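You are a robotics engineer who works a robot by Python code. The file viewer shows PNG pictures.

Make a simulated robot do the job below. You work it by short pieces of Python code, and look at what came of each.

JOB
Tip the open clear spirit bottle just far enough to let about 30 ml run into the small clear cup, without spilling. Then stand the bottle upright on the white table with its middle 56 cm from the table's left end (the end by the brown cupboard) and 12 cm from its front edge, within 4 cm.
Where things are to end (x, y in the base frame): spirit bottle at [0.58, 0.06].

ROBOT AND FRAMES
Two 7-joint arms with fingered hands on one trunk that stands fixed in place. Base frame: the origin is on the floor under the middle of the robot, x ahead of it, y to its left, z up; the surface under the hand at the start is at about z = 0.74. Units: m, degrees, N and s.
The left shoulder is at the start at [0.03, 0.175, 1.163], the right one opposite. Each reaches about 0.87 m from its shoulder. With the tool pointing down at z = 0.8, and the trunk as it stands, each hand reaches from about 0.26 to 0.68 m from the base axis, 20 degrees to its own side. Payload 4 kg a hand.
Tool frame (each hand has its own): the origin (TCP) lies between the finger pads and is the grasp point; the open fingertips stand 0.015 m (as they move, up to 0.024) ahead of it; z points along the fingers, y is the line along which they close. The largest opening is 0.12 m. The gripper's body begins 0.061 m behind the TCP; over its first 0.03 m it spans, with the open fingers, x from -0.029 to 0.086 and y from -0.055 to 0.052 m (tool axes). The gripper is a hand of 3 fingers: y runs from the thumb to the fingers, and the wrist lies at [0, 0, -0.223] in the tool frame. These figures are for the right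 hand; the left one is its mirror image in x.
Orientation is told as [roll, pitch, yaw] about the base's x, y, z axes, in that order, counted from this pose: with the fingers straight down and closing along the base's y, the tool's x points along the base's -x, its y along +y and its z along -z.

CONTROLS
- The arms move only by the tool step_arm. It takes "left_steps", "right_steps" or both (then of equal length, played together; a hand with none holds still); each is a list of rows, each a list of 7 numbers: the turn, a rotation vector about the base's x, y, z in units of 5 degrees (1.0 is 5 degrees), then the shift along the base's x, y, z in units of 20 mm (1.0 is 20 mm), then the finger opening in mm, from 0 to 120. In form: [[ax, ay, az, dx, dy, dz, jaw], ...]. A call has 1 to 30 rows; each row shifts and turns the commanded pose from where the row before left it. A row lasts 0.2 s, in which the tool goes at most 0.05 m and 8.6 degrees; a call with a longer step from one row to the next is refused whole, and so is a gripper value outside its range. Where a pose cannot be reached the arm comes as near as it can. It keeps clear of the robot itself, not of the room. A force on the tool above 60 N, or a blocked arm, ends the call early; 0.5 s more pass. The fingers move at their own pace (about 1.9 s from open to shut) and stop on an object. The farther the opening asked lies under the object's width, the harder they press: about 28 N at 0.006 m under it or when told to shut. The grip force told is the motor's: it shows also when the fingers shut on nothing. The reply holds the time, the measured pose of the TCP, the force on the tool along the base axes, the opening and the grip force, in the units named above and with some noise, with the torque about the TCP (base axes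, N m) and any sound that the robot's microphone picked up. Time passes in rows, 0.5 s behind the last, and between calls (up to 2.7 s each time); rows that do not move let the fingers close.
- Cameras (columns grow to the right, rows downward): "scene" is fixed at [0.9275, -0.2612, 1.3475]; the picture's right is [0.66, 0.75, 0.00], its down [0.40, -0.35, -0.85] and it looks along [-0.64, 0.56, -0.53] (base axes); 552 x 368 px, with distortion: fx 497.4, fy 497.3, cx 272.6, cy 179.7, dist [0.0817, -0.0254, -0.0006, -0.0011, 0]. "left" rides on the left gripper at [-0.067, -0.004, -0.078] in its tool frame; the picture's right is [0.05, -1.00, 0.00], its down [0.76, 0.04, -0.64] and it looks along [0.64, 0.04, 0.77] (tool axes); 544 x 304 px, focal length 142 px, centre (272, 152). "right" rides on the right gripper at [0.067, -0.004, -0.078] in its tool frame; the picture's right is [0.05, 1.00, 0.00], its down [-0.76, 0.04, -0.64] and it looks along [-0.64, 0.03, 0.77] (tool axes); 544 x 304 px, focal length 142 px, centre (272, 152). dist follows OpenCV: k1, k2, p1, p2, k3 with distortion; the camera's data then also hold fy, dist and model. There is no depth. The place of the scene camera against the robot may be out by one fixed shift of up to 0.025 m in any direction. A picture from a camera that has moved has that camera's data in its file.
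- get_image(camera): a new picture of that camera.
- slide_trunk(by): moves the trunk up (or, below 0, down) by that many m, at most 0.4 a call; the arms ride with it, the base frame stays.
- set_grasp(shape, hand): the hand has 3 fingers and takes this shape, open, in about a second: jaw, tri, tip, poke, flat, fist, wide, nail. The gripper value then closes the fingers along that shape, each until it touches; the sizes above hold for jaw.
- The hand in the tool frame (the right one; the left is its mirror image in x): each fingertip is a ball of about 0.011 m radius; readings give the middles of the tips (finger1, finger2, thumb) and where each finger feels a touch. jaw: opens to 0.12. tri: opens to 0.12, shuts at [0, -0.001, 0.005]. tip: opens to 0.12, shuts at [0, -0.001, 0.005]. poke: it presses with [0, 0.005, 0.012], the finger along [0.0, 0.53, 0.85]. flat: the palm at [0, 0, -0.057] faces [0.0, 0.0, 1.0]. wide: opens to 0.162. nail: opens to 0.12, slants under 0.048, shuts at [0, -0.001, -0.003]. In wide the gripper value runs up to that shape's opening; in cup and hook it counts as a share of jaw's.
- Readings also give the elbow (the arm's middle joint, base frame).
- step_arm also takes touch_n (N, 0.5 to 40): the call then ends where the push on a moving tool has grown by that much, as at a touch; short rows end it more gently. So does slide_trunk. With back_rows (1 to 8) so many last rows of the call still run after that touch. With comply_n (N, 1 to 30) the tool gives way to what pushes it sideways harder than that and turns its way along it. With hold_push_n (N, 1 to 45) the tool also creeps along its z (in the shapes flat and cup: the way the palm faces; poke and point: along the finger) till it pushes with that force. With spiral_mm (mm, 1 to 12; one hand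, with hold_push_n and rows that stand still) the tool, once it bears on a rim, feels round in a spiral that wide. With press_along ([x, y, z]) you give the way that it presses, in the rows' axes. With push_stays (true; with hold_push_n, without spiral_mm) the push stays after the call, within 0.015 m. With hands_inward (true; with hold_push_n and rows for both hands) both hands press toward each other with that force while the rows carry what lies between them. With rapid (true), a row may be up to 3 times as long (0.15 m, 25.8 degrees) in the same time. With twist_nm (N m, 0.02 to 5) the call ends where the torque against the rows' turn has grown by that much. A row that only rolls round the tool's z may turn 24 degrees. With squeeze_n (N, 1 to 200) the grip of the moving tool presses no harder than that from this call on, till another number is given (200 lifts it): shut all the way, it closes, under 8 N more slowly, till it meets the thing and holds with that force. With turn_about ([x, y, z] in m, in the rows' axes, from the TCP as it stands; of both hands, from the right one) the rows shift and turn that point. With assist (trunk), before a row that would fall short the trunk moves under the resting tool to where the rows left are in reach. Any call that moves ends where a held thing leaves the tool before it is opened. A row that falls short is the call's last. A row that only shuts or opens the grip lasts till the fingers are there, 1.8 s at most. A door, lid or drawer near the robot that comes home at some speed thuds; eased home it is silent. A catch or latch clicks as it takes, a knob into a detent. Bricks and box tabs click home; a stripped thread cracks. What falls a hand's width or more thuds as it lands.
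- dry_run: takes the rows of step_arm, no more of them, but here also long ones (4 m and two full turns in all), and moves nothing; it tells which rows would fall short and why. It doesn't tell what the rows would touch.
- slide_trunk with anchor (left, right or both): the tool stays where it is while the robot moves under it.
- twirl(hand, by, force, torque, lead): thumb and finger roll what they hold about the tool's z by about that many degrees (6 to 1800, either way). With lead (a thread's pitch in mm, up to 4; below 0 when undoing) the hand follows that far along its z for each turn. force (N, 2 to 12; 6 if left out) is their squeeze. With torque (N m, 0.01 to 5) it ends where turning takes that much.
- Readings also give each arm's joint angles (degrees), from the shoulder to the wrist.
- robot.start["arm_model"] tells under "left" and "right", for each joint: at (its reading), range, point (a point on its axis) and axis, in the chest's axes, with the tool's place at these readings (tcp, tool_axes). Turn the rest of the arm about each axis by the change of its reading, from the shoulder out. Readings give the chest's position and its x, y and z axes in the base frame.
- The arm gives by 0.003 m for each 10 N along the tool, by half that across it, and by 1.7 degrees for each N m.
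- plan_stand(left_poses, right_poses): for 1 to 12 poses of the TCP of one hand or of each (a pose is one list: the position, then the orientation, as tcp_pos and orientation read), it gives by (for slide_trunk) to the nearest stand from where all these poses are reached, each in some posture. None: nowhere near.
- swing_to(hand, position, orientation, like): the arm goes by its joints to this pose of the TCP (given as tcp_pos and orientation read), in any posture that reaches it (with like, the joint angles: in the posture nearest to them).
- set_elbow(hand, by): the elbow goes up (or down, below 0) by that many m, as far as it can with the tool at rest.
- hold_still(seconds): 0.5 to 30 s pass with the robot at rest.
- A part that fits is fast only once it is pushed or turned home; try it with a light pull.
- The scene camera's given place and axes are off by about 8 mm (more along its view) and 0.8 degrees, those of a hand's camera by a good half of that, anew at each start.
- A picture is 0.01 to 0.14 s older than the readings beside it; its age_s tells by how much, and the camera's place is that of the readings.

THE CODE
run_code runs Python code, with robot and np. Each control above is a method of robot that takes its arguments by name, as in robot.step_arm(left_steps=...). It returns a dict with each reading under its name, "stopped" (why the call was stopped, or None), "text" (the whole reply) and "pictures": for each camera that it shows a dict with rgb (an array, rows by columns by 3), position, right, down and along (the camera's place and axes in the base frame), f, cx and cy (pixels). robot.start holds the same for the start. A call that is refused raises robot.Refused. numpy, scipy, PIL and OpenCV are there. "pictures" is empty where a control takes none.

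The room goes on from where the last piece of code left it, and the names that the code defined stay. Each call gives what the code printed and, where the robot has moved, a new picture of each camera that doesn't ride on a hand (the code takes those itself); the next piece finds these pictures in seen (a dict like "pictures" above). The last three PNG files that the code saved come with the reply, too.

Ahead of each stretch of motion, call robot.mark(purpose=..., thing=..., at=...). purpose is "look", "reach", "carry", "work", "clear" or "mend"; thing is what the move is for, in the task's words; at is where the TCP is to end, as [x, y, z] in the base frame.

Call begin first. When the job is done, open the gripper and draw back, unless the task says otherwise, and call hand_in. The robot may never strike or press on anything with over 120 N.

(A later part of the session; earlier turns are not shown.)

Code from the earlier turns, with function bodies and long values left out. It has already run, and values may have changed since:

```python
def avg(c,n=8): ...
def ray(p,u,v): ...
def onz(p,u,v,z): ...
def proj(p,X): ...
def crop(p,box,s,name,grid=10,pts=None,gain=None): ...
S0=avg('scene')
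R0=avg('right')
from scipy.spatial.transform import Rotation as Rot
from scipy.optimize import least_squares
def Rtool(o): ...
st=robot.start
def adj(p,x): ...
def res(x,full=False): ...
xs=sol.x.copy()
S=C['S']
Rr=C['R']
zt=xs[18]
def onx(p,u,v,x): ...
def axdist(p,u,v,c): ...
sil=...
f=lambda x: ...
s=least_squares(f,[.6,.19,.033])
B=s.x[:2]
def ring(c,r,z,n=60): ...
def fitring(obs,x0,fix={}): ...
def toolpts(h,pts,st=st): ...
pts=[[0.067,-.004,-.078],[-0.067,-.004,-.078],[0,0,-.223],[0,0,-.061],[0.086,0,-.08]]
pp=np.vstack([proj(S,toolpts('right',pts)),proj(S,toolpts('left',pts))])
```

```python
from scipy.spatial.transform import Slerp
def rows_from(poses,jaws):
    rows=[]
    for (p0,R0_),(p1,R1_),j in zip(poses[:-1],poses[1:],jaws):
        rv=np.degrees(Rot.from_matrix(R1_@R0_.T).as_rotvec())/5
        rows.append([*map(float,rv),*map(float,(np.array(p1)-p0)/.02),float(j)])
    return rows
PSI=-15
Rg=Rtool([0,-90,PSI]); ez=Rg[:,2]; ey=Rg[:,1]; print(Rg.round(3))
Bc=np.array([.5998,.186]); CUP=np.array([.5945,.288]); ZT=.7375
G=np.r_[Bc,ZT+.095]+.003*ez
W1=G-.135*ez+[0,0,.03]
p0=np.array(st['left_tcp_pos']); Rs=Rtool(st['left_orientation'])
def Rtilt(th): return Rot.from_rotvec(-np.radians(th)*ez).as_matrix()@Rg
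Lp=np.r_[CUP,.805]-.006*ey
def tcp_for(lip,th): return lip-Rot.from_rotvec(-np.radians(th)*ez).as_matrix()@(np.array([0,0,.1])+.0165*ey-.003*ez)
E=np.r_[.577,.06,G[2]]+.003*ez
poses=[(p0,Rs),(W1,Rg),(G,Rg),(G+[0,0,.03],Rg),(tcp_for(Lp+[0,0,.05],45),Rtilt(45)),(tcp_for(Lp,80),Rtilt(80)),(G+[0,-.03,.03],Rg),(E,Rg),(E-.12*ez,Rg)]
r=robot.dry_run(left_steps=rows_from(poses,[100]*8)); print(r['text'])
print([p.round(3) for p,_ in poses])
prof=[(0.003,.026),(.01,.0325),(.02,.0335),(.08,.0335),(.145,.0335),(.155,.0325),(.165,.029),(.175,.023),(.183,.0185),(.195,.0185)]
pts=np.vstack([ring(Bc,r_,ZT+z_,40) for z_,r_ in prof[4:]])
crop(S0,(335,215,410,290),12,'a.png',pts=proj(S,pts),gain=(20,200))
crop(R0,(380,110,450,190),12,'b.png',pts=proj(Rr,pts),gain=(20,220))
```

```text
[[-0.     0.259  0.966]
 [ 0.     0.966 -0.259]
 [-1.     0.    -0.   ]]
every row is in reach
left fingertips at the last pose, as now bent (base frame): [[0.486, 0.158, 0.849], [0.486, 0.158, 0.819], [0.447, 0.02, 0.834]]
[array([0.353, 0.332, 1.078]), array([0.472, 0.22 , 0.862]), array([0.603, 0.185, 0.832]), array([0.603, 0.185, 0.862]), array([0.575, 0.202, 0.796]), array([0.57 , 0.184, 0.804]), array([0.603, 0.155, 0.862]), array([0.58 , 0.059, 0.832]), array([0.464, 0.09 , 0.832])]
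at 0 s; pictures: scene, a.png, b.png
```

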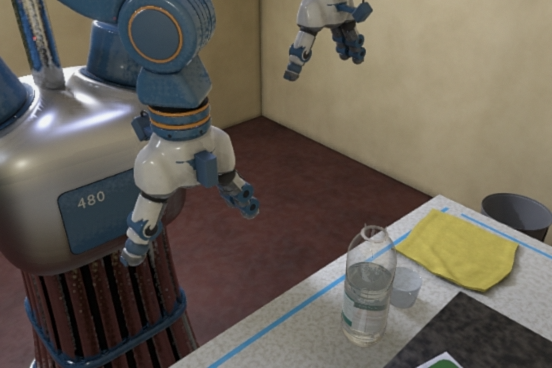

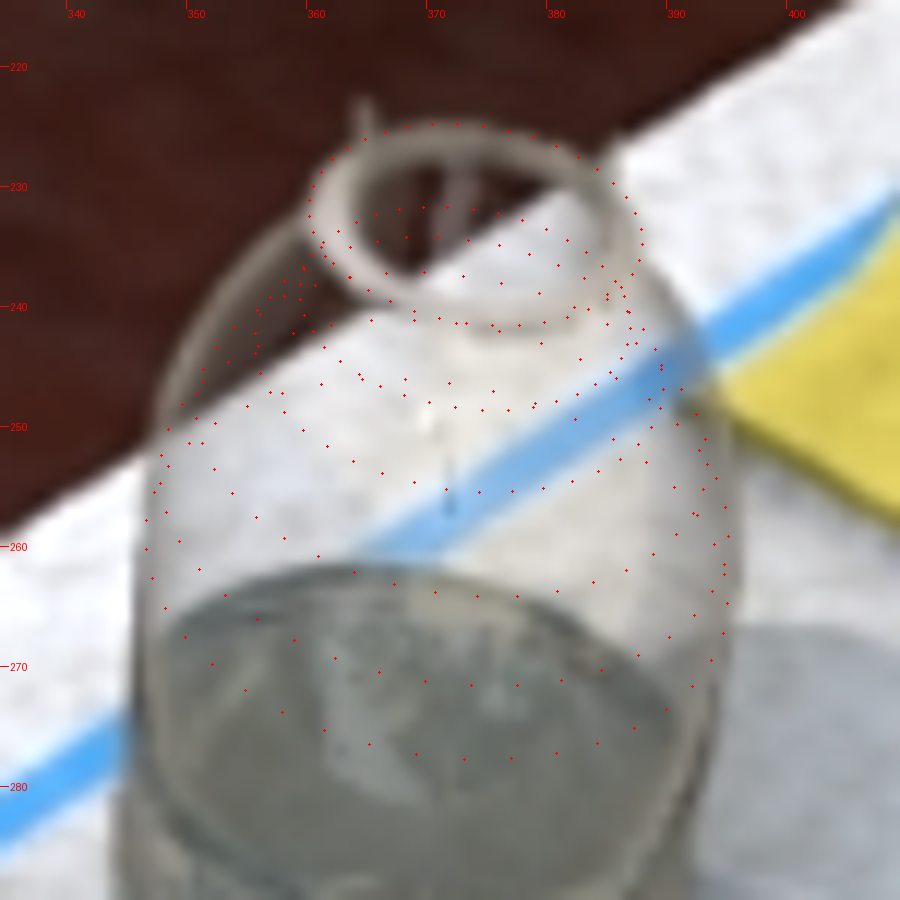

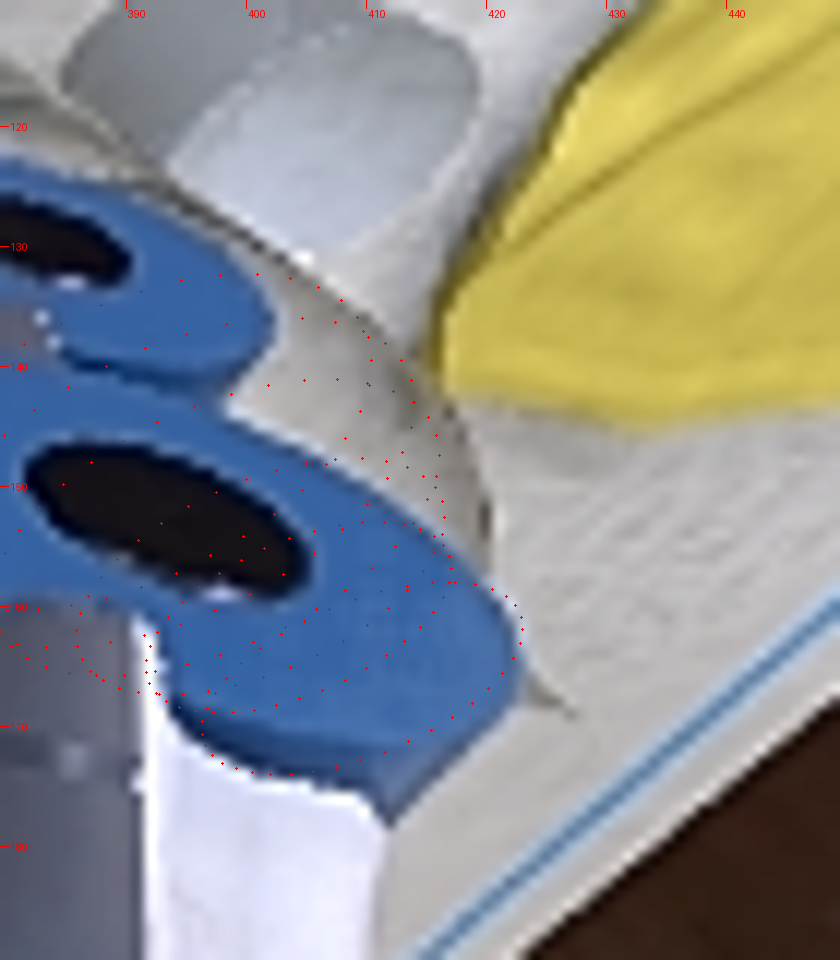

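```python
PSI=0
Rg=Rtool([0,-90,PSI]); ez=Rg[:,2]; ey=Rg[:,1]
G=np.r_[Bc,ZT+.095]+.003*ez
W1=G-.118*ez+[0,0,.028]
def ease(t): return 0.5*t+0.5*(t*t*(3-2*t))
def bez(P_,t):
    P_=[np.array(q,float) for q in P_]
    while len(P_)>1: P_=[a*(1-t)+b*t for a,b in zip(P_[:-1],P_[1:])]
    return P_[0]
n=16; sl=Slerp([0,1],Rot.from_matrix([Rs,Rg]))
poses=[(bez([p0,[.43,.21,.93],W1],ease(t)),sl(ease(t)).as_matrix()) for t in np.linspace(0,1,n+1)]
rows=rows_from(poses,np.linspace(120,100,n+1)[1:])
d=robot.dry_run(left_steps=rows); print(d['text'])
if d['text'].startswith('every row'):
    robot.mark(purpose='reach',thing='spirit bottle',at=[float(v) for v in G])
    r=robot.step_arm(left_steps=rows); print(r['text']); cmd=poses[-1]
    L1=avg('left'); crop(L1,(0,0,544,304),2,'a.png',grid=50); crop(L1,(170,0,330,150),7,'b.png')
```

```text
left hand would fall short: row 8, 9 (row 8: joint 4 at its end (1 is at the shoulder); short by 0.011 m and 4.0 degrees; another posture of the arm reaches the last pose; with assist the robot looks for a place from which the rows are in reach)
left fingertips at the last pose, as now bent (base frame): [[0.489, 0.257, 0.877], [0.489, 0.257, 0.847], [0.487, 0.114, 0.862]]
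at 0 s; pictures: scene
```

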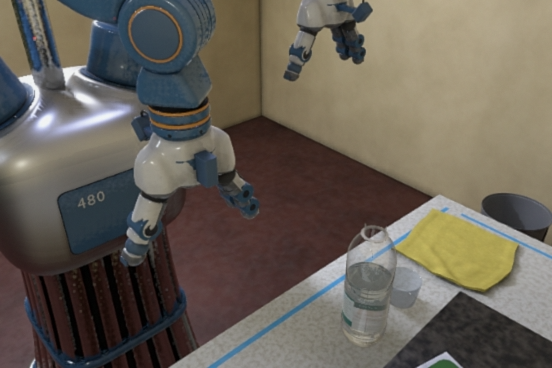

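```python
for ctrl in [[.47,.25,.96],[.49,.27,.96],[.50,.29,.93]]:
    poses=[(bez([p0,ctrl,W1],ease(t)),sl(ease(t)).as_matrix()) for t in np.linspace(0,1,n+1)]
    rows=rows_from(poses,np.linspace(120,100,n+1)[1:])
    d=robot.dry_run(left_steps=rows); print(ctrl,d['text'], min(np.linalg.norm(p-.223*R_[:,2]-[.03,.175,1.163]) for p,R_ in poses))
    if d['text'].startswith('every row'): break
if d['text'].startswith('every row'):
    robot.mark(purpose='reach',thing='spirit bottle',at=[float(v) for v in G])
    r=robot.step_arm(left_steps=rows); print(r['text']); cmd=poses[-1]
    L1=avg('left'); crop(L1,(0,0,544,304),2,'a.png',grid=50); crop(L1,(170,0,330,150),7,'b.png')
```

```text
[0.47, 0.25, 0.96] every row is in reach
left fingertips at the last pose, as now bent (base frame): [[0.489, 0.257, 0.877], [0.489, 0.257, 0.847], [0.487, 0.114, 0.862]] 0.26911168799865265
clock: 4.1
left_tcp_pos: [0.4856, 0.186, 0.8617]
left_orientation: [-78.0, -89.8, 78.0]
left_wrist_force: [0.3, 0.6, -0.1]
left_moment: [0.0, -0.02, -0.02]
left_grip_width: 0.1025
left_gripper_force: 0.0
left_shape: jaw
left_fingertips: [[-0.0144, 0.0608, 0.005], [0.015, 0.0606, 0.0048], [-0.0003, -0.062, 0.004]]
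left_joint angles: [-15.0, 92.5, -32.1, 120.8, 15.3, -114.0, 109.6]
left_elbow: [0.3574, 0.0964, 1.1451]
right_tcp_pos: [0.515, -0.0442, 1.0144]
right_orientation: [0.1, 0.0, 0.0]
right_wrist_force: [-0.1, 0.5, 0.2]
right_moment: [0.0, -0.04, 0.01]
right_grip_width: 0.1201
right_gripper_force: 0.1
right_shape: jaw
right_fingertips: [[0.0149, 0.0704, 0.0058], [-0.0147, 0.07, 0.0052], [0.0001, -0.0722, 0.0027]]
right_joint angles: [-8.6, 45.3, 12.6, 89.1, -33.6, 57.9, -50.9]
right_elbow: [0.2868, -0.2059, 1.3739]
left joints allow a turn about the tool's z of: [310.0, -70.0]
trunk travel left (down, up): [-0.225, 0.315]
chest position: [0.0002, -0.0012, 1.1619]
chest axes: [[1.0, -0.0003, -0.0005], [0.0003, 1.0, 0.0001], [0.0005, -0.0001, 1.0]]
at 4 s; pictures: scene, a.png, b.png
```

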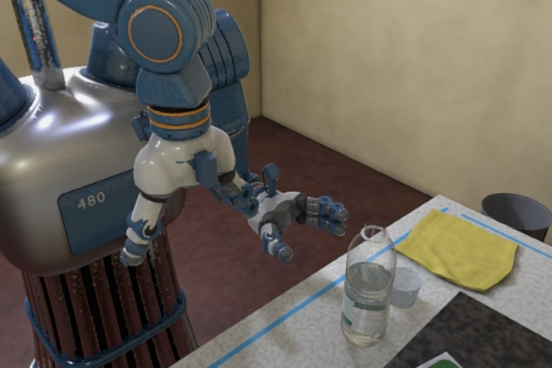

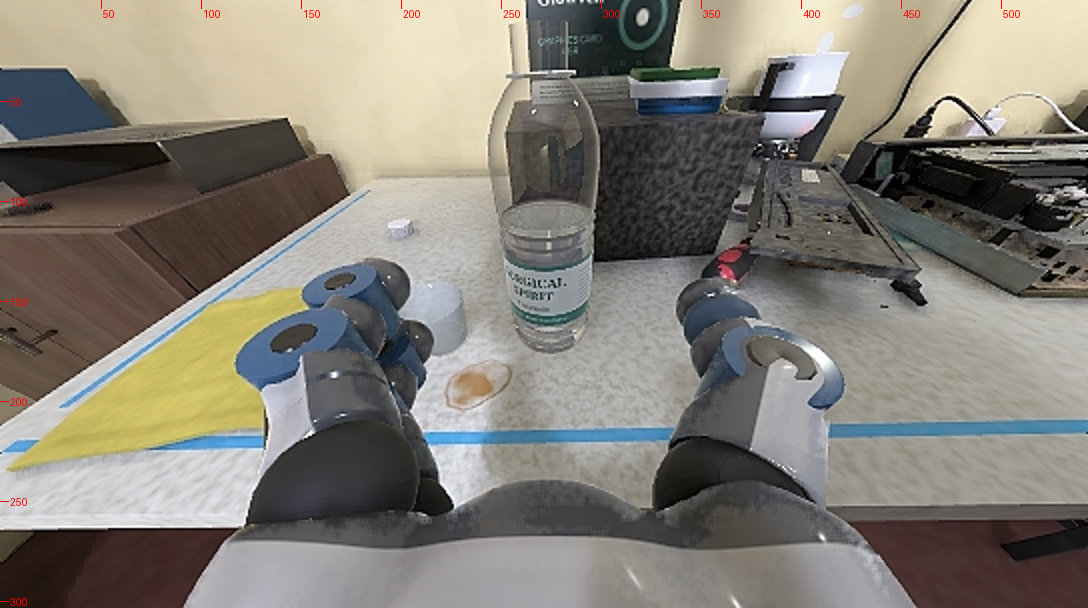

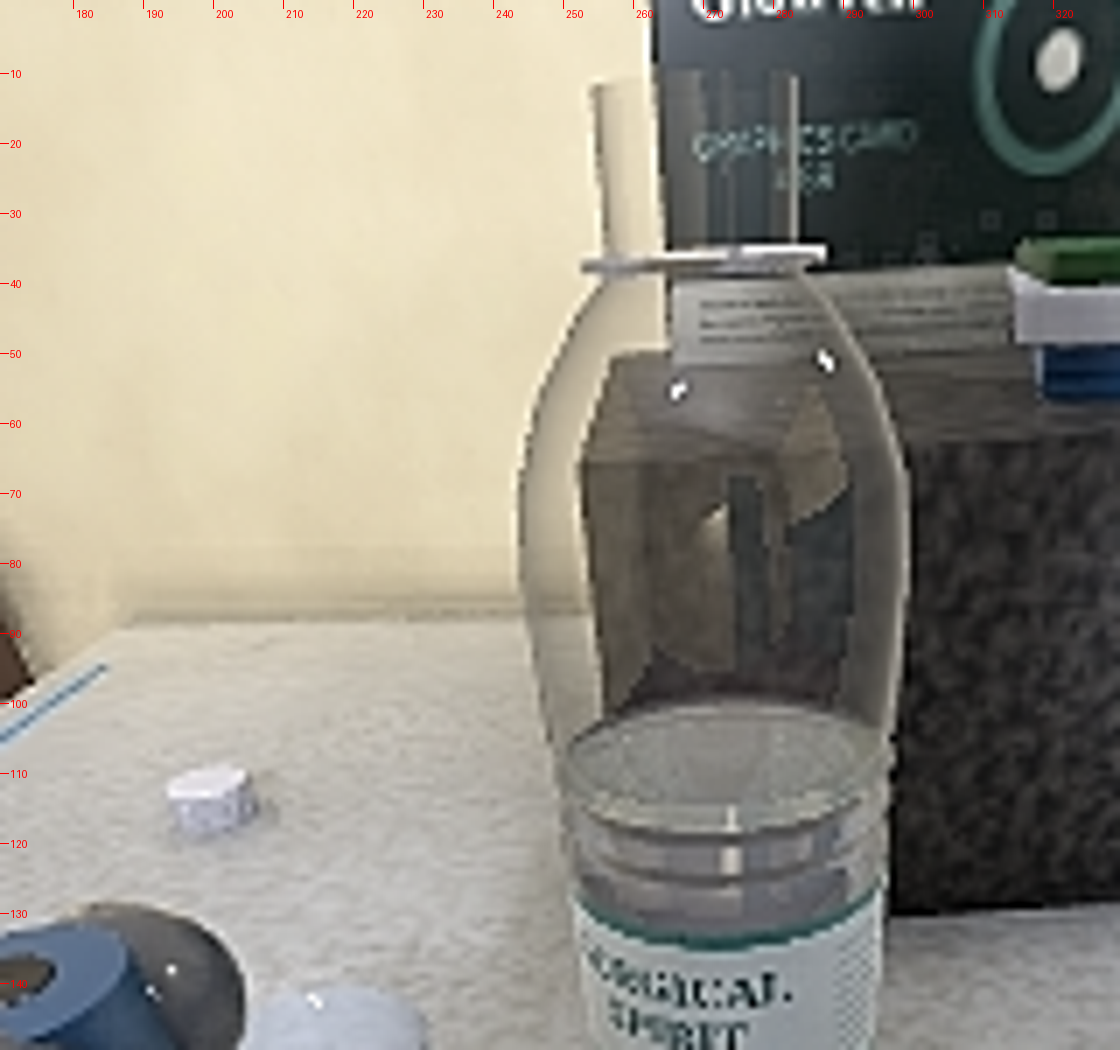

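```python
# left camera mount correction carried over in the tool frame
def handadj(p,x,Rt0,Rt1):
    M=Rt1@Rt0.T
    return adj(p,np.r_[M@x[:3],M@x[3:6]])
Rt1=Rtool(r['left_orientation'])
L1a=handadj(L1,xs[12:18],Rs,Rt1)
print({k:v for k,v in L1.items() if k!='rgb'})
crop(L1,(190,90,310,210),9,'a.png')
crop(L1,(235,0,305,90),12,'b.png')
S1=avg('scene'); crop(S1,(335,195,425,315),9,'c.png',gain=(20,200))
for P_ in (L1,L1a):
  print('--')
  for (ul,vl),(ur,vr) in [((254,12),(283.5,10.5)),((255.5,34),(283.5,33)),((252.5,37.7),(287.5,35.7)),((255,40.5),(284.5,39)),((250,48),(290.5,46)),((246,58),(296,57)),((243.6,70),(299,68)),((243.7,84),(299.3,82)),((246,100),(297.8,98)),((248.5,112),(296.8,110)),((251.5,130),(295.5,128))]:
    a=axdist(P_,ul,vl,Bc); b=axdist(P_,ur,vr,Bc); print(round((b[0]-a[0])/2,4),round((a[0]+b[0])/2,4),round(a[1]-ZT,4),round(b[1]-ZT,4))
```

```text
{'position': array([0.4069, 0.1817, 0.9281]), 'right': array([-4.000e-04, -9.988e-01, -4.940e-02]), 'down': array([-0.6439,  0.0381, -0.7641]), 'along': array([ 0.7651,  0.0315, -0.6432]), 'f': 142.5, 'cx': 272.0, 'cy': 152.0, 'age_s': 0.105}
--
0.0142 0.002 0.2062 0.2058
0.0145 0.0017 0.1899 0.1893
0.0184 0.002 0.1871 0.1869
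0.0157 0.0017 0.1846 0.1843
0.022 0.0018 0.1786 0.1782
0.0281 0.0021 0.1699 0.1681
0.0324 0.0018 0.1586 0.1575
0.0344 0.0013 0.1439 0.1426
0.0344 0.0008 0.1244 0.1233
0.0339 0.001 0.1076 0.1069
0.0338 0.0009 0.0788 0.0785
--
0.0142 0.0017 0.2099 0.2095
0.0145 0.0014 0.1936 0.1929
0.0184 0.0017 0.1908 0.1906
0.0157 0.0013 0.1883 0.188
0.022 0.0015 0.1823 0.1818
0.0281 0.0018 0.1737 0.1718
0.0324 0.0015 0.1624 0.1611
0.0344 0.0009 0.1476 0.1463
0.0343 0.0004 0.1282 0.127
0.0338 0.0006 0.1115 0.1107
0.0337 0.0005 0.0828 0.0823
at 4 s; pictures: a.png, b.png, c.png
```

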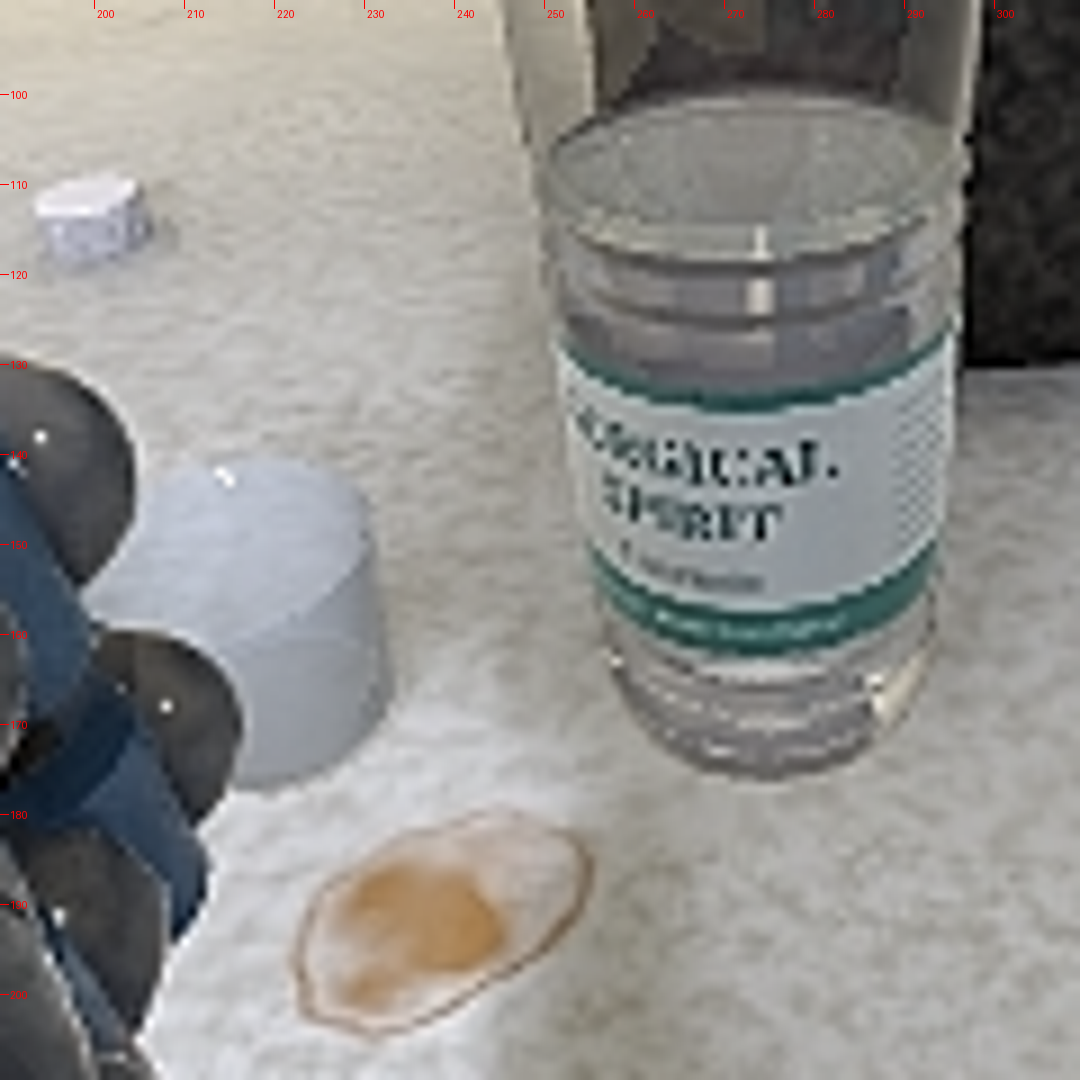

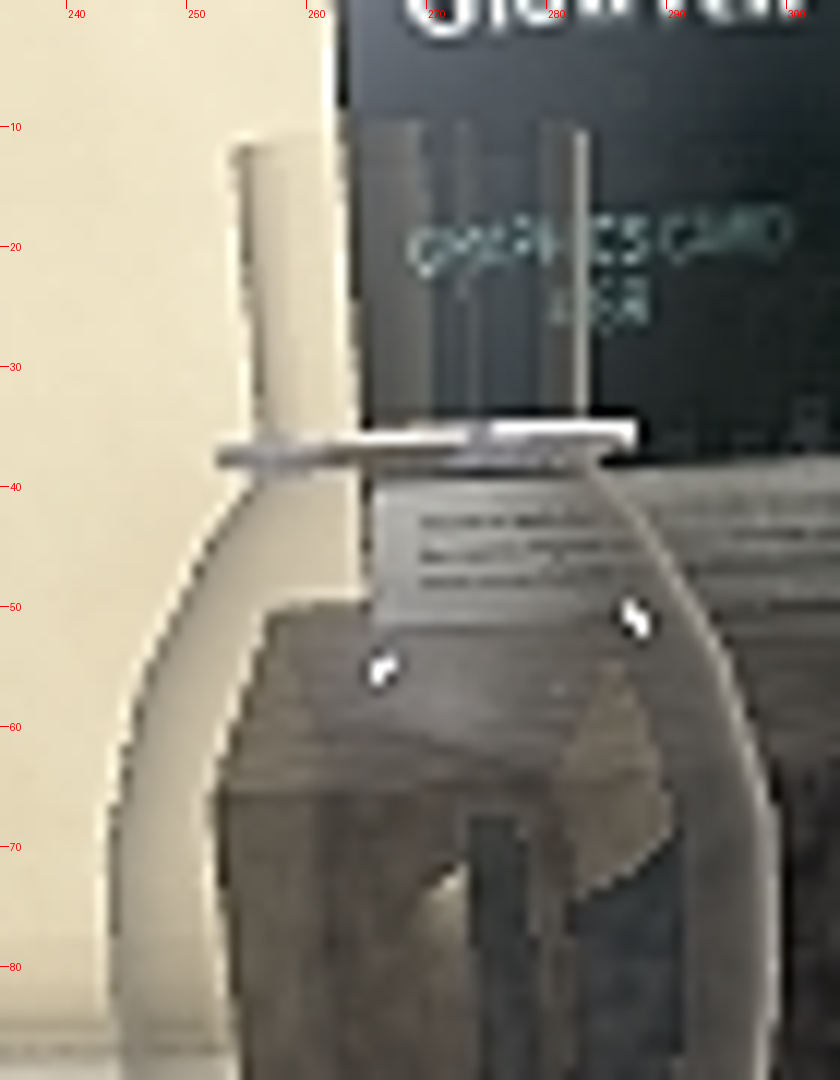

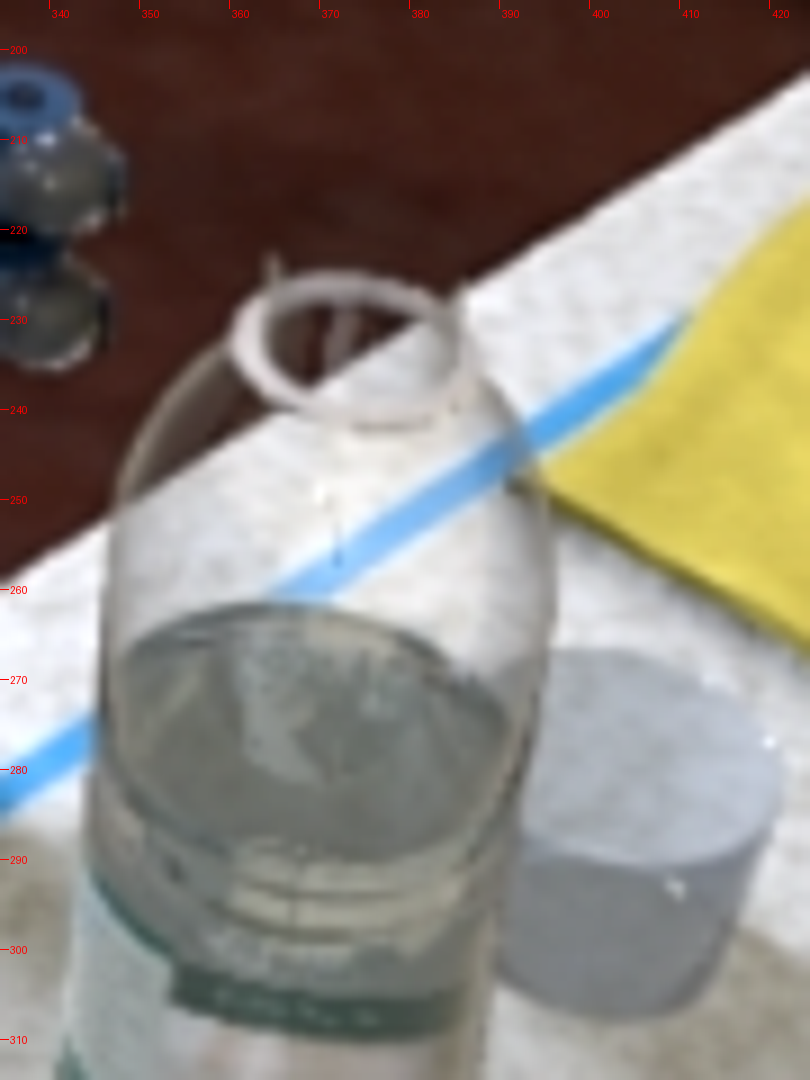

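```python
cuprim=[('S',401,266.5),('S',412,269.7),('S',420,277),('S',421.3,282),('S',416,289),('S',406,291),('S',395,288.5),('R',419.5,118),('R',417,113),('R',415.5,125),('R',409,130),('R',399,118),('M',230.5,149),('M',229,144.5),('M',223,141),('M',216,140.3),('M',208,142.5),('M',226,156),('M',220,159.5),('M',214.5,161)]
cupbot=[('S',402,307.8),('S',409,306.5),('S',394,305.7),('S',390.5,303.5),('R',385,117),('R',388,111.5),('R',393,107.7),('R',399,106),('M',232.5,167),('M',229.5,173),('M',224,176.3),('M',218,177.5)]
bsil=[('S',341,318),('S',342.7,303),('S',344.3,285),('S',346,265),('S',385.5,328),('S',387.3,316),('S',390,300),('S',393.5,280),('S',396,262),('R',351,131.5),('R',373,109.5),('R',385,118),('R',400,129),('M',243.7,84),('M',299.3,82),('M',246,100),('M',297.8,98),('M',251.5,130),('M',295.5,128),('M',254.5,152),('M',294,150)]
flange=[('S',360.3,231.5),('S',387.5,236),('S',372,224.7),('S',376,242.3),('S',364.5,238.7),('S',382.5,227.3)]
liq=[('S',365,261.5),('S',372,290),('S',346.7,272),('S',391.5,279),('S',354,264),('S',382,266),('M',274,99.7),('M',262,101.5),('M',286,101),('M',250.5,109),('M',296,106)]
tips1=toolpts('left',r['left_fingertips'],r); print(proj(S,tips1))
def res2(y,full=False):
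    x=y[:33]; C,r0=res(x,True); C['M']=handadj(L1,x[12:18],Rs,Rt1); zt=x[18]
    cx,cy,cr,ch,cb,bx,by,br,fr,fh,lr,lh=y[33:45]; rr=list(r0)
    for c,u,v in cuprim: rr.append((np.linalg.norm(onz(C[c],u,v,zt+ch)[:2]-[cx,cy])-cr)/.001)
    for c,u,v in cupbot: rr.append((np.linalg.norm(onz(C[c],u,v,zt)[:2]-[cx,cy])-cb)/.001)
    for c,u,v in bsil: rr.append((abs(axdist(C[c],u,v,np.array([bx,by]))[0])-br)/.001)
    for c,u,v in flange: rr.append((np.linalg.norm(onz(C[c],u,v,zt+fh)[:2]-[bx,by])-fr)/.001)
    rr.append((axdist(C['M'],270,36.7,np.array([bx,by]))[1]-zt-fh)/.0007)
    for c,u,v in liq: rr.append((np.linalg.norm(onz(C[c],u,v,zt+lh)[:2]-[bx,by])-lr)/.001)
    for c,u,v in [('M',10,263.5),('M',535,259.5)]:
        pass
    rr+=list((proj(C['S'],tips1[:2])-[[340,214.5],[339,228.5]]).ravel()/1.5)
    rr+=list((onz(C['M'],238.5,192.3,zt)-onz(C['R'],389.3,92.7,zt))[:2]/.0015)
    return (C,np.array(rr)) if full else np.array(rr)
y0=np.r_[xs,.5945,.288,.0284,.048,.0213,.5998,.186,.0335,.0185,.193,.0304,.119]
s2=least_squares(res2,y0); C,rr=res2(s2.x,True); ys=s2.x
print(ys[:21].round(4)); print(dict(zip('cx cy cr ch cb bx by br fr fh lr lh'.split(),ys[33:].round(4)))); print(rr[67:].round(1))
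S=C['S']; ZT=ys[18]; Bc=ys[38:40]; CUP=ys[33:35]
print('top',axdist(C['M'],254,11.5,Bc)[1]-ZT,axdist(C['M'],283.5,10,Bc)[1]-ZT)
# pouring model
def model(wall,lh,H=.211):
    pz=np.array([0,.004,.012,.022,.148,.162,.173,.182,.189,.192,H]); pr=np.array([.022,.028,.032,.034,.034,.0324,.0281,.022,.0157,.0143,.0143])-wall
    zz=np.arange(.003,H,.0005); rz=np.interp(zz,pz,pr); V0=(np.pi*rz**2*(zz<lh)).sum()*.0005*1e6
    def cap(th):
        d=-rz[-1]+(H-zz)/np.tan(np.radians(th)); q=np.clip(d/rz,-1,1)
        return (rz**2*(np.pi/2+np.arcsin(q)+q*np.sqrt(1-q*q))).sum()*.0005*1e6
    ths=np.arange(60,95,.1); cs=np.array([cap(t) for t in ths])
    return V0,np.interp(-V0,-cs,ths),np.interp(-V0+30,-cs,ths)
for w in (.001,.002,.0035): print(w,model(w,ys[44]))
```

```text
[[341.52769811 214.53019986]
 [340.17481815 228.96137889]
 [285.4258331  253.24308813]]
[-1.100e-02 -1.250e-02  1.000e-04  3.800e-03  9.200e-03 -2.700e-03
 -2.800e-03  2.000e-03 -2.000e-04  8.100e-03  8.000e-04 -0.000e+00
  6.200e-03  2.000e-03 -1.100e-03  4.700e-03 -4.100e-03  8.000e-03
  7.403e-01  4.544e-01  1.700e-03]
{'cx': np.float64(0.5947), 'cy': np.float64(0.2895), 'cr': np.float64(0.0285), 'ch': np.float64(0.0455), 'cb': np.float64(0.0212), 'bx': np.float64(0.5992), 'by': np.float64(0.1871), 'br': np.float64(0.0336), 'fr': np.float64(0.019), 'fh': np.float64(0.1911), 'lr': np.float64(0.0309), 'lh': np.float64(0.1145)}
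[-0.4 -0.7 -0.7 -0.3  0.2  0.9  1.6 -0.5 -1.1 -0.1  0.3 -1.4 -0.3 -1.3
 -0.3  1.8  1.3  0.8  0.6 -0.3 -0.6 -0.4 -0.6 -0.3 -1.1 -0.5  0.8  2.2
  0.3  0.5  0.1 -0.3  0.2 -0.3 -0.2 -0.1  0.1  0.   0.3  0.8  0.4 -0.2
 -1.5 -0.8 -0.6  0.6  0.4  0.8  0.  -0.3 -0.1  0.4  0.1 -0.4 -1.1  0.4
  0.6  0.1  0.3 -0.1  0.2 -2.3  0.8  0.9  0.1  0.3 -0.3 -1.2 -0.2 -0.3
  2.   0.7  0.3  0.4  0.6  0.9  0.5]
top 0.21038361111929405 0.2102658906082603
0.001 (np.float64(371.63236639686835), np.float64(80.20423813917229), np.float64(81.51844352113523))
0.002 (np.float64(349.18175989615247), np.float64(80.77135447091368), np.float64(82.12592351837024))
0.0035 (np.float64(316.81942857336065), np.float64(81.6247864082578), np.float64(83.04413035498787))
at 4 s; pictures: none, as the robot has not moved
```

```python
G=np.r_[Bc,ZT+.088]+.003*ez
n=8
poses=[(bez([W1,[.53,G[1],G[2]],G],ease(t)),Rg) for t in np.linspace(0,1,n+1)]
rows=rows_from(poses,[100]*6+[96,90])
d=robot.dry_run(left_steps=rows); print(d['text'])
if d['text'].startswith('every row'):
    robot.mark(purpose='reach',thing='spirit bottle',at=[float(v) for v in G])
    r=robot.step_arm(left_steps=rows+[[0,0,0,0,0,0,55]],squeeze_n=20); print(r['text']); cmd=poses[-1]
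    L2=avg('left'); crop(L2,(0,0,544,304),2,'a.png',grid=50)
    S2=avg('scene'); crop(S2,(290,195,440,360),6,'b.png')
```

```text
every row is in reach
left fingertips at the last pose, as now bent (base frame): [[0.606, 0.248, 0.845], [0.606, 0.248, 0.815], [0.605, 0.125, 0.83]]
clock: 7.6
left_tcp_pos: [0.6046, 0.1876, 0.8291]
left_orientation: [-58.9, -89.7, 58.9]
left_wrist_force: [0.6, -1.2, -0.3]
left_moment: [-0.02, -0.01, 0.02]
left_grip_width: 0.0592
left_gripper_force: 20.1
left_shape: jaw
left_fingertips: [[-0.0149, 0.0412, 0.005], [0.0139, 0.0396, 0.0047], [0.0, -0.0409, 0.0025]]
left_touch: [[-0.0149, 0.0331, 0.0047], [0.0149, 0.0312, 0.0034], [-0.0002, -0.0316, -0.0008]]
left_joint angles: [-11.9, 94.9, -34.8, 94.9, 12.5, -91.9, 106.3]
left_elbow: [0.3548, 0.1107, 1.1308]
right_tcp_pos: [0.5151, -0.0442, 1.0143]
right_orientation: [0.1, 0.0, 0.0]
right_wrist_force: [-0.2, -0.3, -1.2]
right_moment: [0.0, -0.04, -0.04]
right_grip_width: 0.1201
right_gripper_force: 0.1
right_shape: jaw
right_fingertips: [[0.0149, 0.0704, 0.0058], [-0.0147, 0.07, 0.0052], [0.0001, -0.0722, 0.0027]]
right_joint angles: [-8.5, 45.7, 12.4, 89.4, -33.8, 57.2, -50.7]
right_elbow: [0.2893, -0.2029, 1.3782]
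left joints allow a turn about the tool's z of: [310.0, -150.0]
trunk travel left (down, up): [-0.225, 0.315]
chest position: [0.001, -0.0002, 1.1663]
chest axes: [[1.0, -0.0002, -0.0005], [0.0002, 1.0, 0.0001], [0.0005, -0.0001, 1.0]]
at 8 s; pictures: scene, a.png, b.png
```

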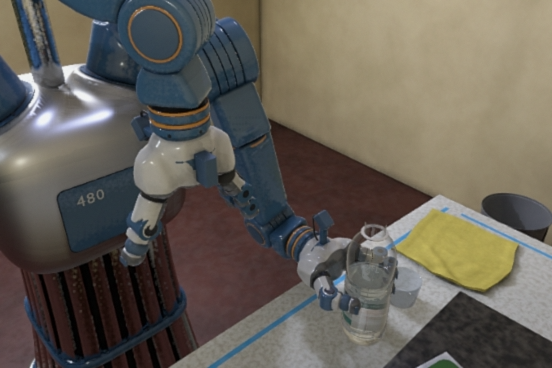

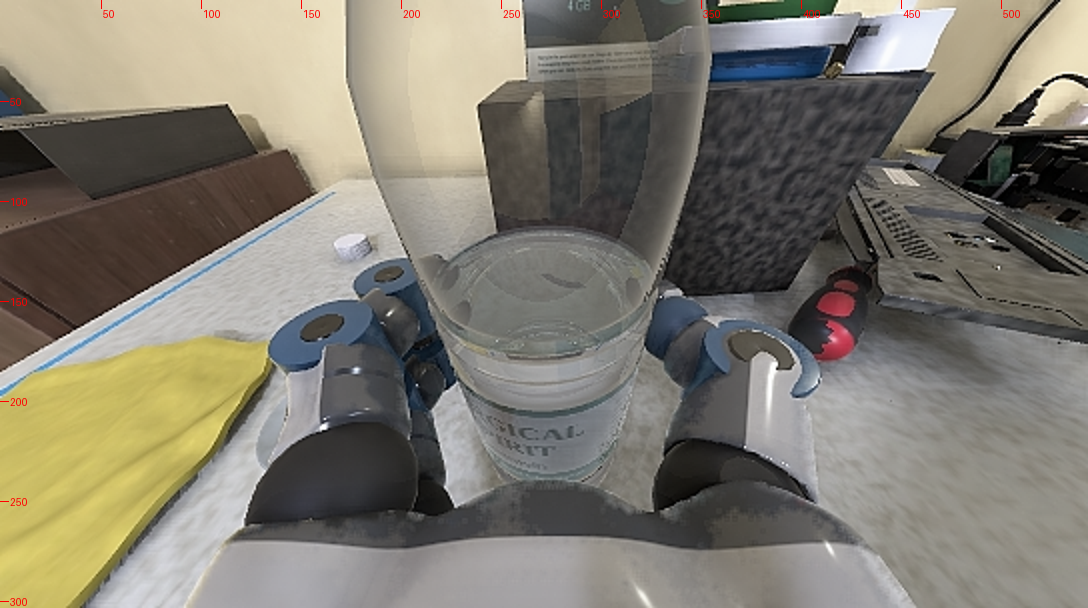

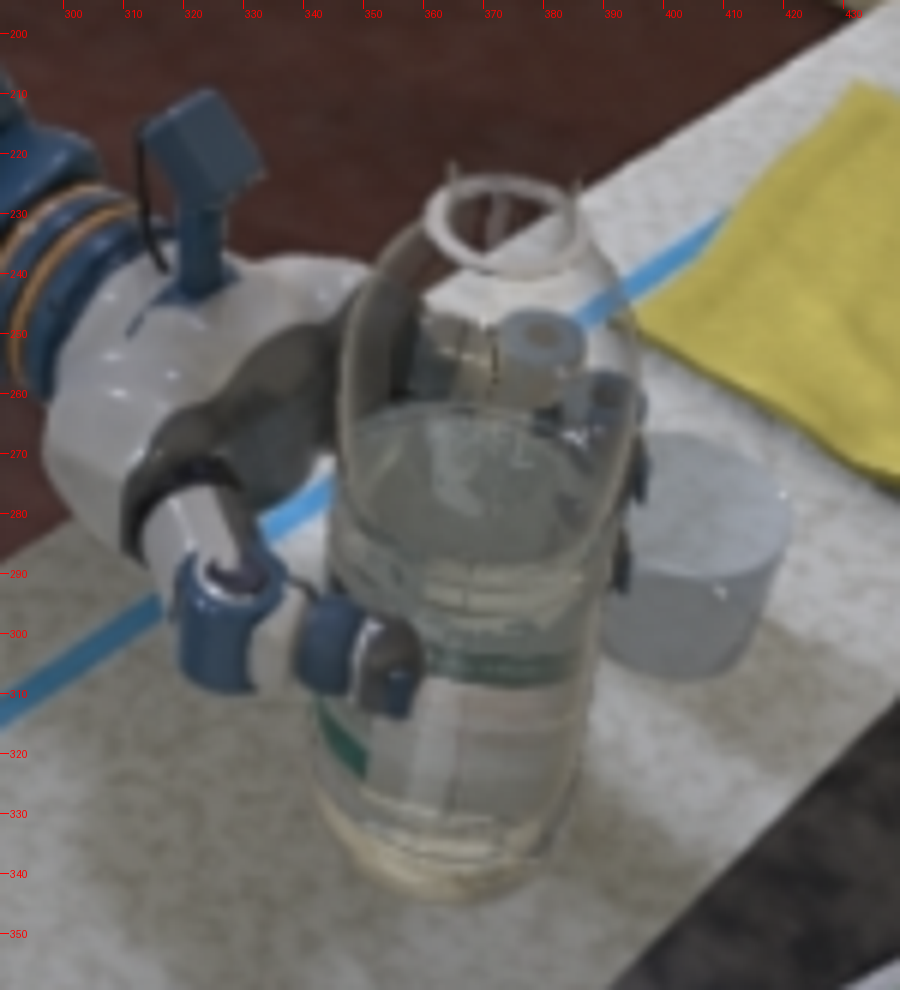

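```python
L2=avg('left'); S2=avg('scene')
crop(L2,(160,0,370,250),5,'a.png')
crop(S2,(335,195,425,355),7,'b.png',gain=(20,200))
print({k:v for k,v in L2.items() if k!='rgb'})
```

```text
{'position': array([0.5281, 0.1838, 0.8972]), 'right': array([-0.0011, -0.9988, -0.0501]), 'down': array([-0.6463,  0.039 , -0.7621]), 'along': array([ 0.7631,  0.0315, -0.6455]), 'f': 142.5, 'cx': 272.0, 'cy': 152.0, 'age_s': 0.075}
at 8 s; pictures: a.png, b.png
```

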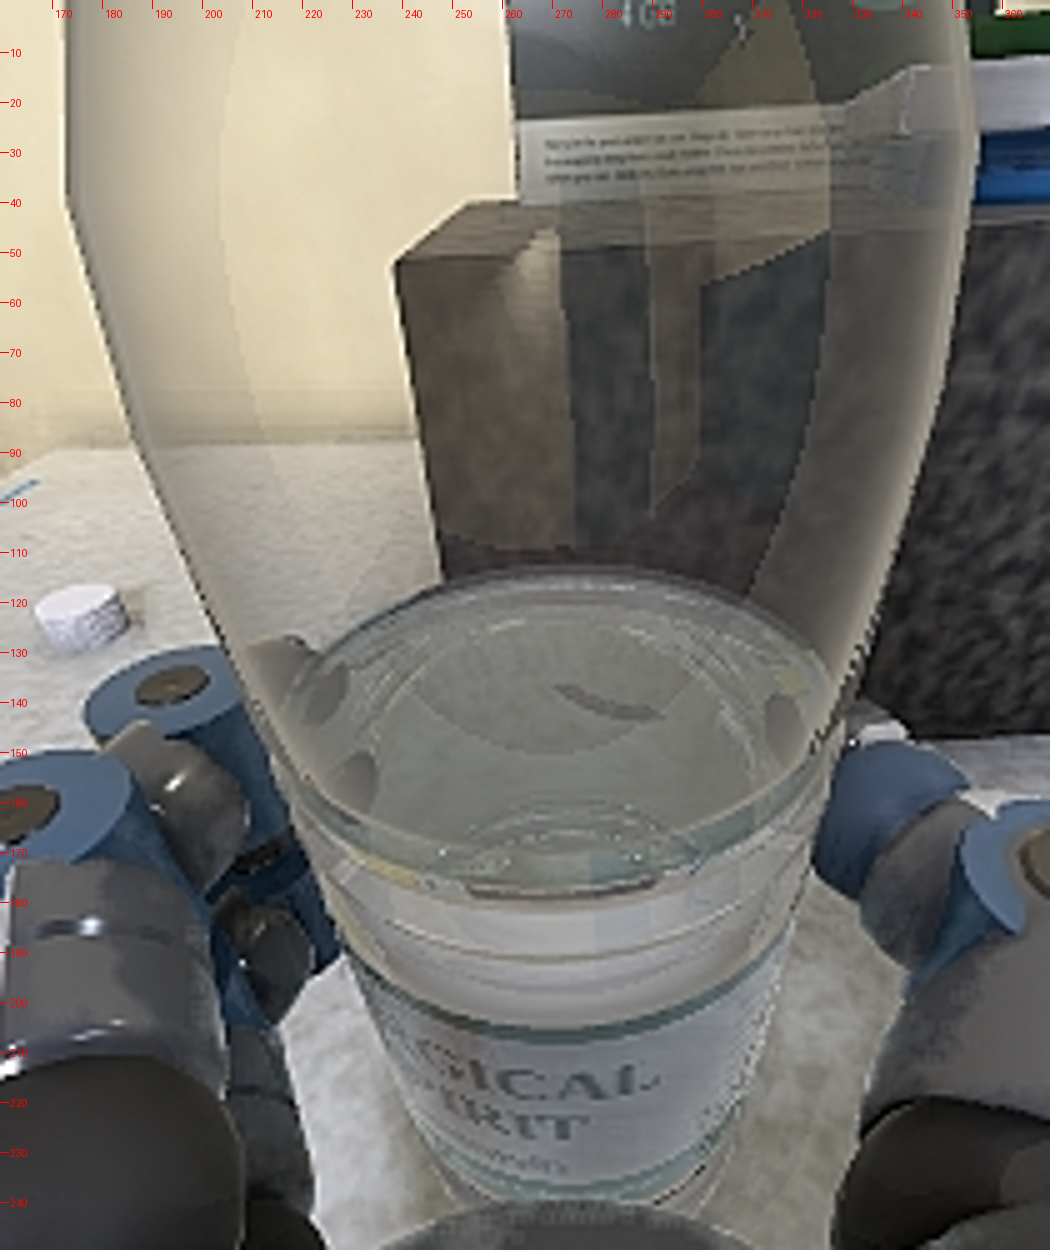

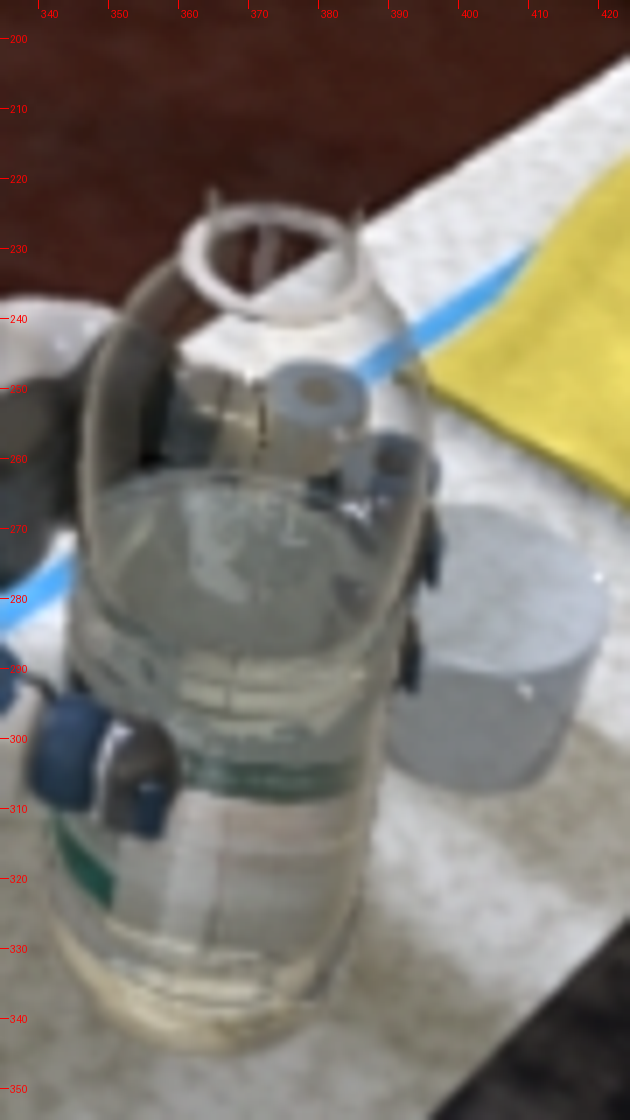

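```python
def Lcam(p,r): return handadj(p,ys[12:18],Rs,Rtool(r['left_orientation']))
L2a=Lcam(L2,r)
def linedist(p,u,v,c,a):
    d=ray(p,u,v); n=np.cross(d,a); n/=np.linalg.norm(n); return abs((c-p['position'])@n)
obs=[(L2a,u,v,rad) for u,v,rad in [(179,62,.0338),(186,86,.034),(196,111,.034),(229,190,.0336),(240,220,.0336),(351.5,58,.0338),(348,80,.034),(340,108,.034),(318,186,.0336),(308,218,.0336)]]
obs+=[(S,u,v,.0336) for u,v in [(341,317),(344.3,284),(346,264),(385.5,327),(387.3,315),(390,299),(396,261)]]
zc=G[2]
f=lambda x:[(linedist(p,u,v,np.array([x[0],x[1],zc]),np.array([x[2],x[3],1])/np.linalg.norm([x[2],x[3],1]))-rad)/.001 for p,u,v,rad in obs]
s=least_squares(f,[*Bc,0,0]); print(s.x.round(4),np.round(s.fun,1))
print('flange',fitring([(S,360.3,230),(S,387.5,234.5),(S,372,223.3),(S,376,240.8),(S,364.5,237.2),(S,382.5,226)],[*Bc,.018,ZT+.1911],{3:ZT+.1911}))
print(r['left_tcp_pos'],G)
```

```text
[ 0.5994  0.1887  0.0184 -0.0041] [-0.9 -0.4 -0.5 -1.3 -1.1 -1.6 -1.1 -1.2 -1.4 -2.6  0.7  1.   1.7 -0.2
 -0.6 -0.7 -1.6]
flange (array([0.597 , 0.1896, 0.019 , 0.9314]), array([-0.0006, -0.0008,  0.0004,  0.0007,  0.    ,  0.0002]))
[0.6046, 0.1876, 0.8291] [0.60224517 0.18711391 0.82834389]
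at 8 s; pictures: none, as the robot has not moved
```

```python
AZ=np.radians(63); U=np.array([np.cos(AZ),np.sin(AZ),0]); AX=np.cross([0,0,1],U)
def Rp(th): return Rot.from_rotvec(np.radians(th)*AX).as_matrix()
H=.2105; hg=.088
PZ=np.array([0,.004,.012,.022,.148,.162,.173,.182,.189,.192,H]); PR=np.array([.022,.028,.032,.034,.034,.0324,.0281,.022,.0157,.0143,.0143])
off=np.array([-.0045,.001,0])
lip0=off+np.array([0,0,H-hg])+.0135*U
LXY=CUP-.007*U[:2]
def zlip(th):
    t=np.radians(th); low=np.max((H-PZ)*np.cos(t)+(PR-.0135)*np.sin(t))
    a=ZT+.017+low; b=.816; k=.003
    return k*np.logaddexp(a/k,b/k)-.001
def anchor(th): return np.r_[LXY,zlip(th)]-Rp(th)@lip0
def ss(t): t=np.clip(t,0,1); return t*t*(3-2*t)
n=24; poses=[]; ths=[]
for t in np.linspace(0,1,n+1):
    th=70*ss((t-.06)/.94*.93)/ss(.93); a=anchor(th); w=ss((t-.08)/.65); wz=ss(t/.16)
    xy=G[:2]*(1-w)+(anchor(max(th,60))[:2])*w
    z=G[2]*(1-wz)+(a[2]+.008*(1-ss((t-.3)/.6)))*wz
    poses.append((np.r_[xy,z],Rp(th)@Rg)); ths.append(th)
for (p,R_),th in zip(poses,ths): print(round(th,1),p.round(4),(p+Rp(th)@lip0).round(4))
rows=rows_from(poses,[55]*n)
more=[(anchor(t),Rp(t)@Rg) for t in (70,76,80,86)]
d=robot.dry_run(left_steps=rows+rows_from(more,[55]*3)); print(d['text'])
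if d['text'].startswith('every row'):
    robot.mark(purpose='work',thing='spirit bottle: pour into the small clear cup',at=[float(v) for v in anchor(82)])
    r=robot.step_arm(left_steps=rows); print(r['text']); cmd=poses[-1]; TH=70
    L3=avg('left'); crop(L3,(0,0,544,304),2,'a.png',grid=50)
    S3=avg('scene'); crop(S3,(250,200,440,345),6,'b.png')
    R3=avg('right'); crop(R3,(290,20,460,170),6,'c.png')
```

```text
0.0 [0.6022 0.1871 0.8283] [0.6039 0.2001 0.9508]
0.0 [0.6022 0.1871 0.8324] [0.6039 0.2001 0.9549]
0.1 [0.6022 0.1871 0.8411] [0.604  0.2004 0.9636]
0.8 [0.6015 0.187  0.8497] [0.6039 0.2017 0.972 ]
2.2 [0.5994 0.1868 0.8531] [0.6032 0.204  0.975 ]
4.1 [0.5964 0.1865 0.8536] [0.602  0.2074 0.9749]
6.6 [0.5925 0.1861 0.8542] [0.6004 0.2116 0.9744]
9.5 [0.5879 0.1856 0.8546] [0.5986 0.2165 0.9734]
12.8 [0.5828 0.1851 0.8547] [0.5966 0.222  0.9714]
16.4 [0.5774 0.1846 0.8543] [0.5945 0.2279 0.9683]
20.3 [0.5719 0.184  0.8533] [0.5924 0.2342 0.9639]
24.4 [0.5664 0.1834 0.8517] [0.5905 0.2406 0.9582]
28.6 [0.5611 0.1829 0.8495] [0.5887 0.2469 0.9511]
33.0 [0.5563 0.1824 0.8467] [0.5873 0.2531 0.9427]
37.4 [0.5521 0.182  0.8437] [0.5863 0.259  0.9336]
41.8 [0.5486 0.1816 0.8404] [0.5858 0.2645 0.9236]
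46.0 [0.5461 0.1814 0.8367] [0.586  0.2696 0.9128]
50.2 [0.5448 0.1812 0.8327] [0.5871 0.2741 0.9017]
54.1 [0.5446 0.1812 0.8286] [0.5889 0.2781 0.8905]
57.7 [0.5446 0.1812 0.8246] [0.5906 0.2814 0.8795]
61.1 [0.5441 0.1804 0.8207] [0.5916 0.2833 0.8692]
64.0 [0.5431 0.1783 0.8174] [0.5916 0.2833 0.8599]
66.5 [0.5423 0.1767 0.8149] [0.5916 0.2833 0.8523]
68.6 [0.5417 0.1756 0.8128] [0.5916 0.2833 0.8461]
70.0 [0.5414 0.1749 0.8113] [0.5916 0.2833 0.8416]
every row is in reach
left fingertips at the last pose, as now bent (base frame): [[0.534, 0.194, 0.783], [0.521, 0.167, 0.781], [0.557, 0.16, 0.855]]
clock: 12.8
left_tcp_pos: [0.5417, 0.1752, 0.8119]
left_orientation: [-63.1, -19.8, 63.0]
left_wrist_force: [0.0, 0.9, -2.9]
left_moment: [0.04, -0.07, -0.01]
left_grip_width: 0.0591
left_gripper_force: 19.8
left_shape: jaw
left_fingertips: [[-0.0149, 0.0412, 0.005], [0.0157, 0.0411, 0.0047], [0.0003, -0.04, 0.0027]]
left_touch: [[-0.0152, 0.0332, 0.0046], [0.0154, 0.033, 0.0035], [-0.0005, -0.0313, 0.0002]]
left_joint angles: [6.7, 72.3, -18.9, 112.5, -27.0, -71.2, 152.3]
left_elbow: [0.3526, 0.2454, 1.2165]
right_tcp_pos: [0.5152, -0.0439, 1.0141]
right_orientation: [0.1, 0.1, 0.0]
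right_wrist_force: [-0.2, 1.2, -0.4]
right_moment: [0.0, -0.01, 0.01]
right_grip_width: 0.1201
right_gripper_force: 0.0
right_shape: jaw
right_fingertips: [[0.0149, 0.0704, 0.0058], [-0.0147, 0.07, 0.0052], [0.0001, -0.0722, 0.0027]]
right_joint angles: [-8.4, 45.8, 12.4, 89.4, -33.9, 57.0, -50.7]
right_elbow: [0.2899, -0.2025, 1.3777]
left joints allow a turn about the tool's z of: [360.0, -160.0]
trunk travel left (down, up): [-0.229, 0.311]
chest position: [0.0016, 0.0012, 1.1687]
chest axes: [[1.0, -0.0001, -0.0007], [0.0001, 1.0, -0.0003], [0.0007, 0.0003, 1.0]]
at 14 s; pictures: scene, a.png, b.png, c.png
```

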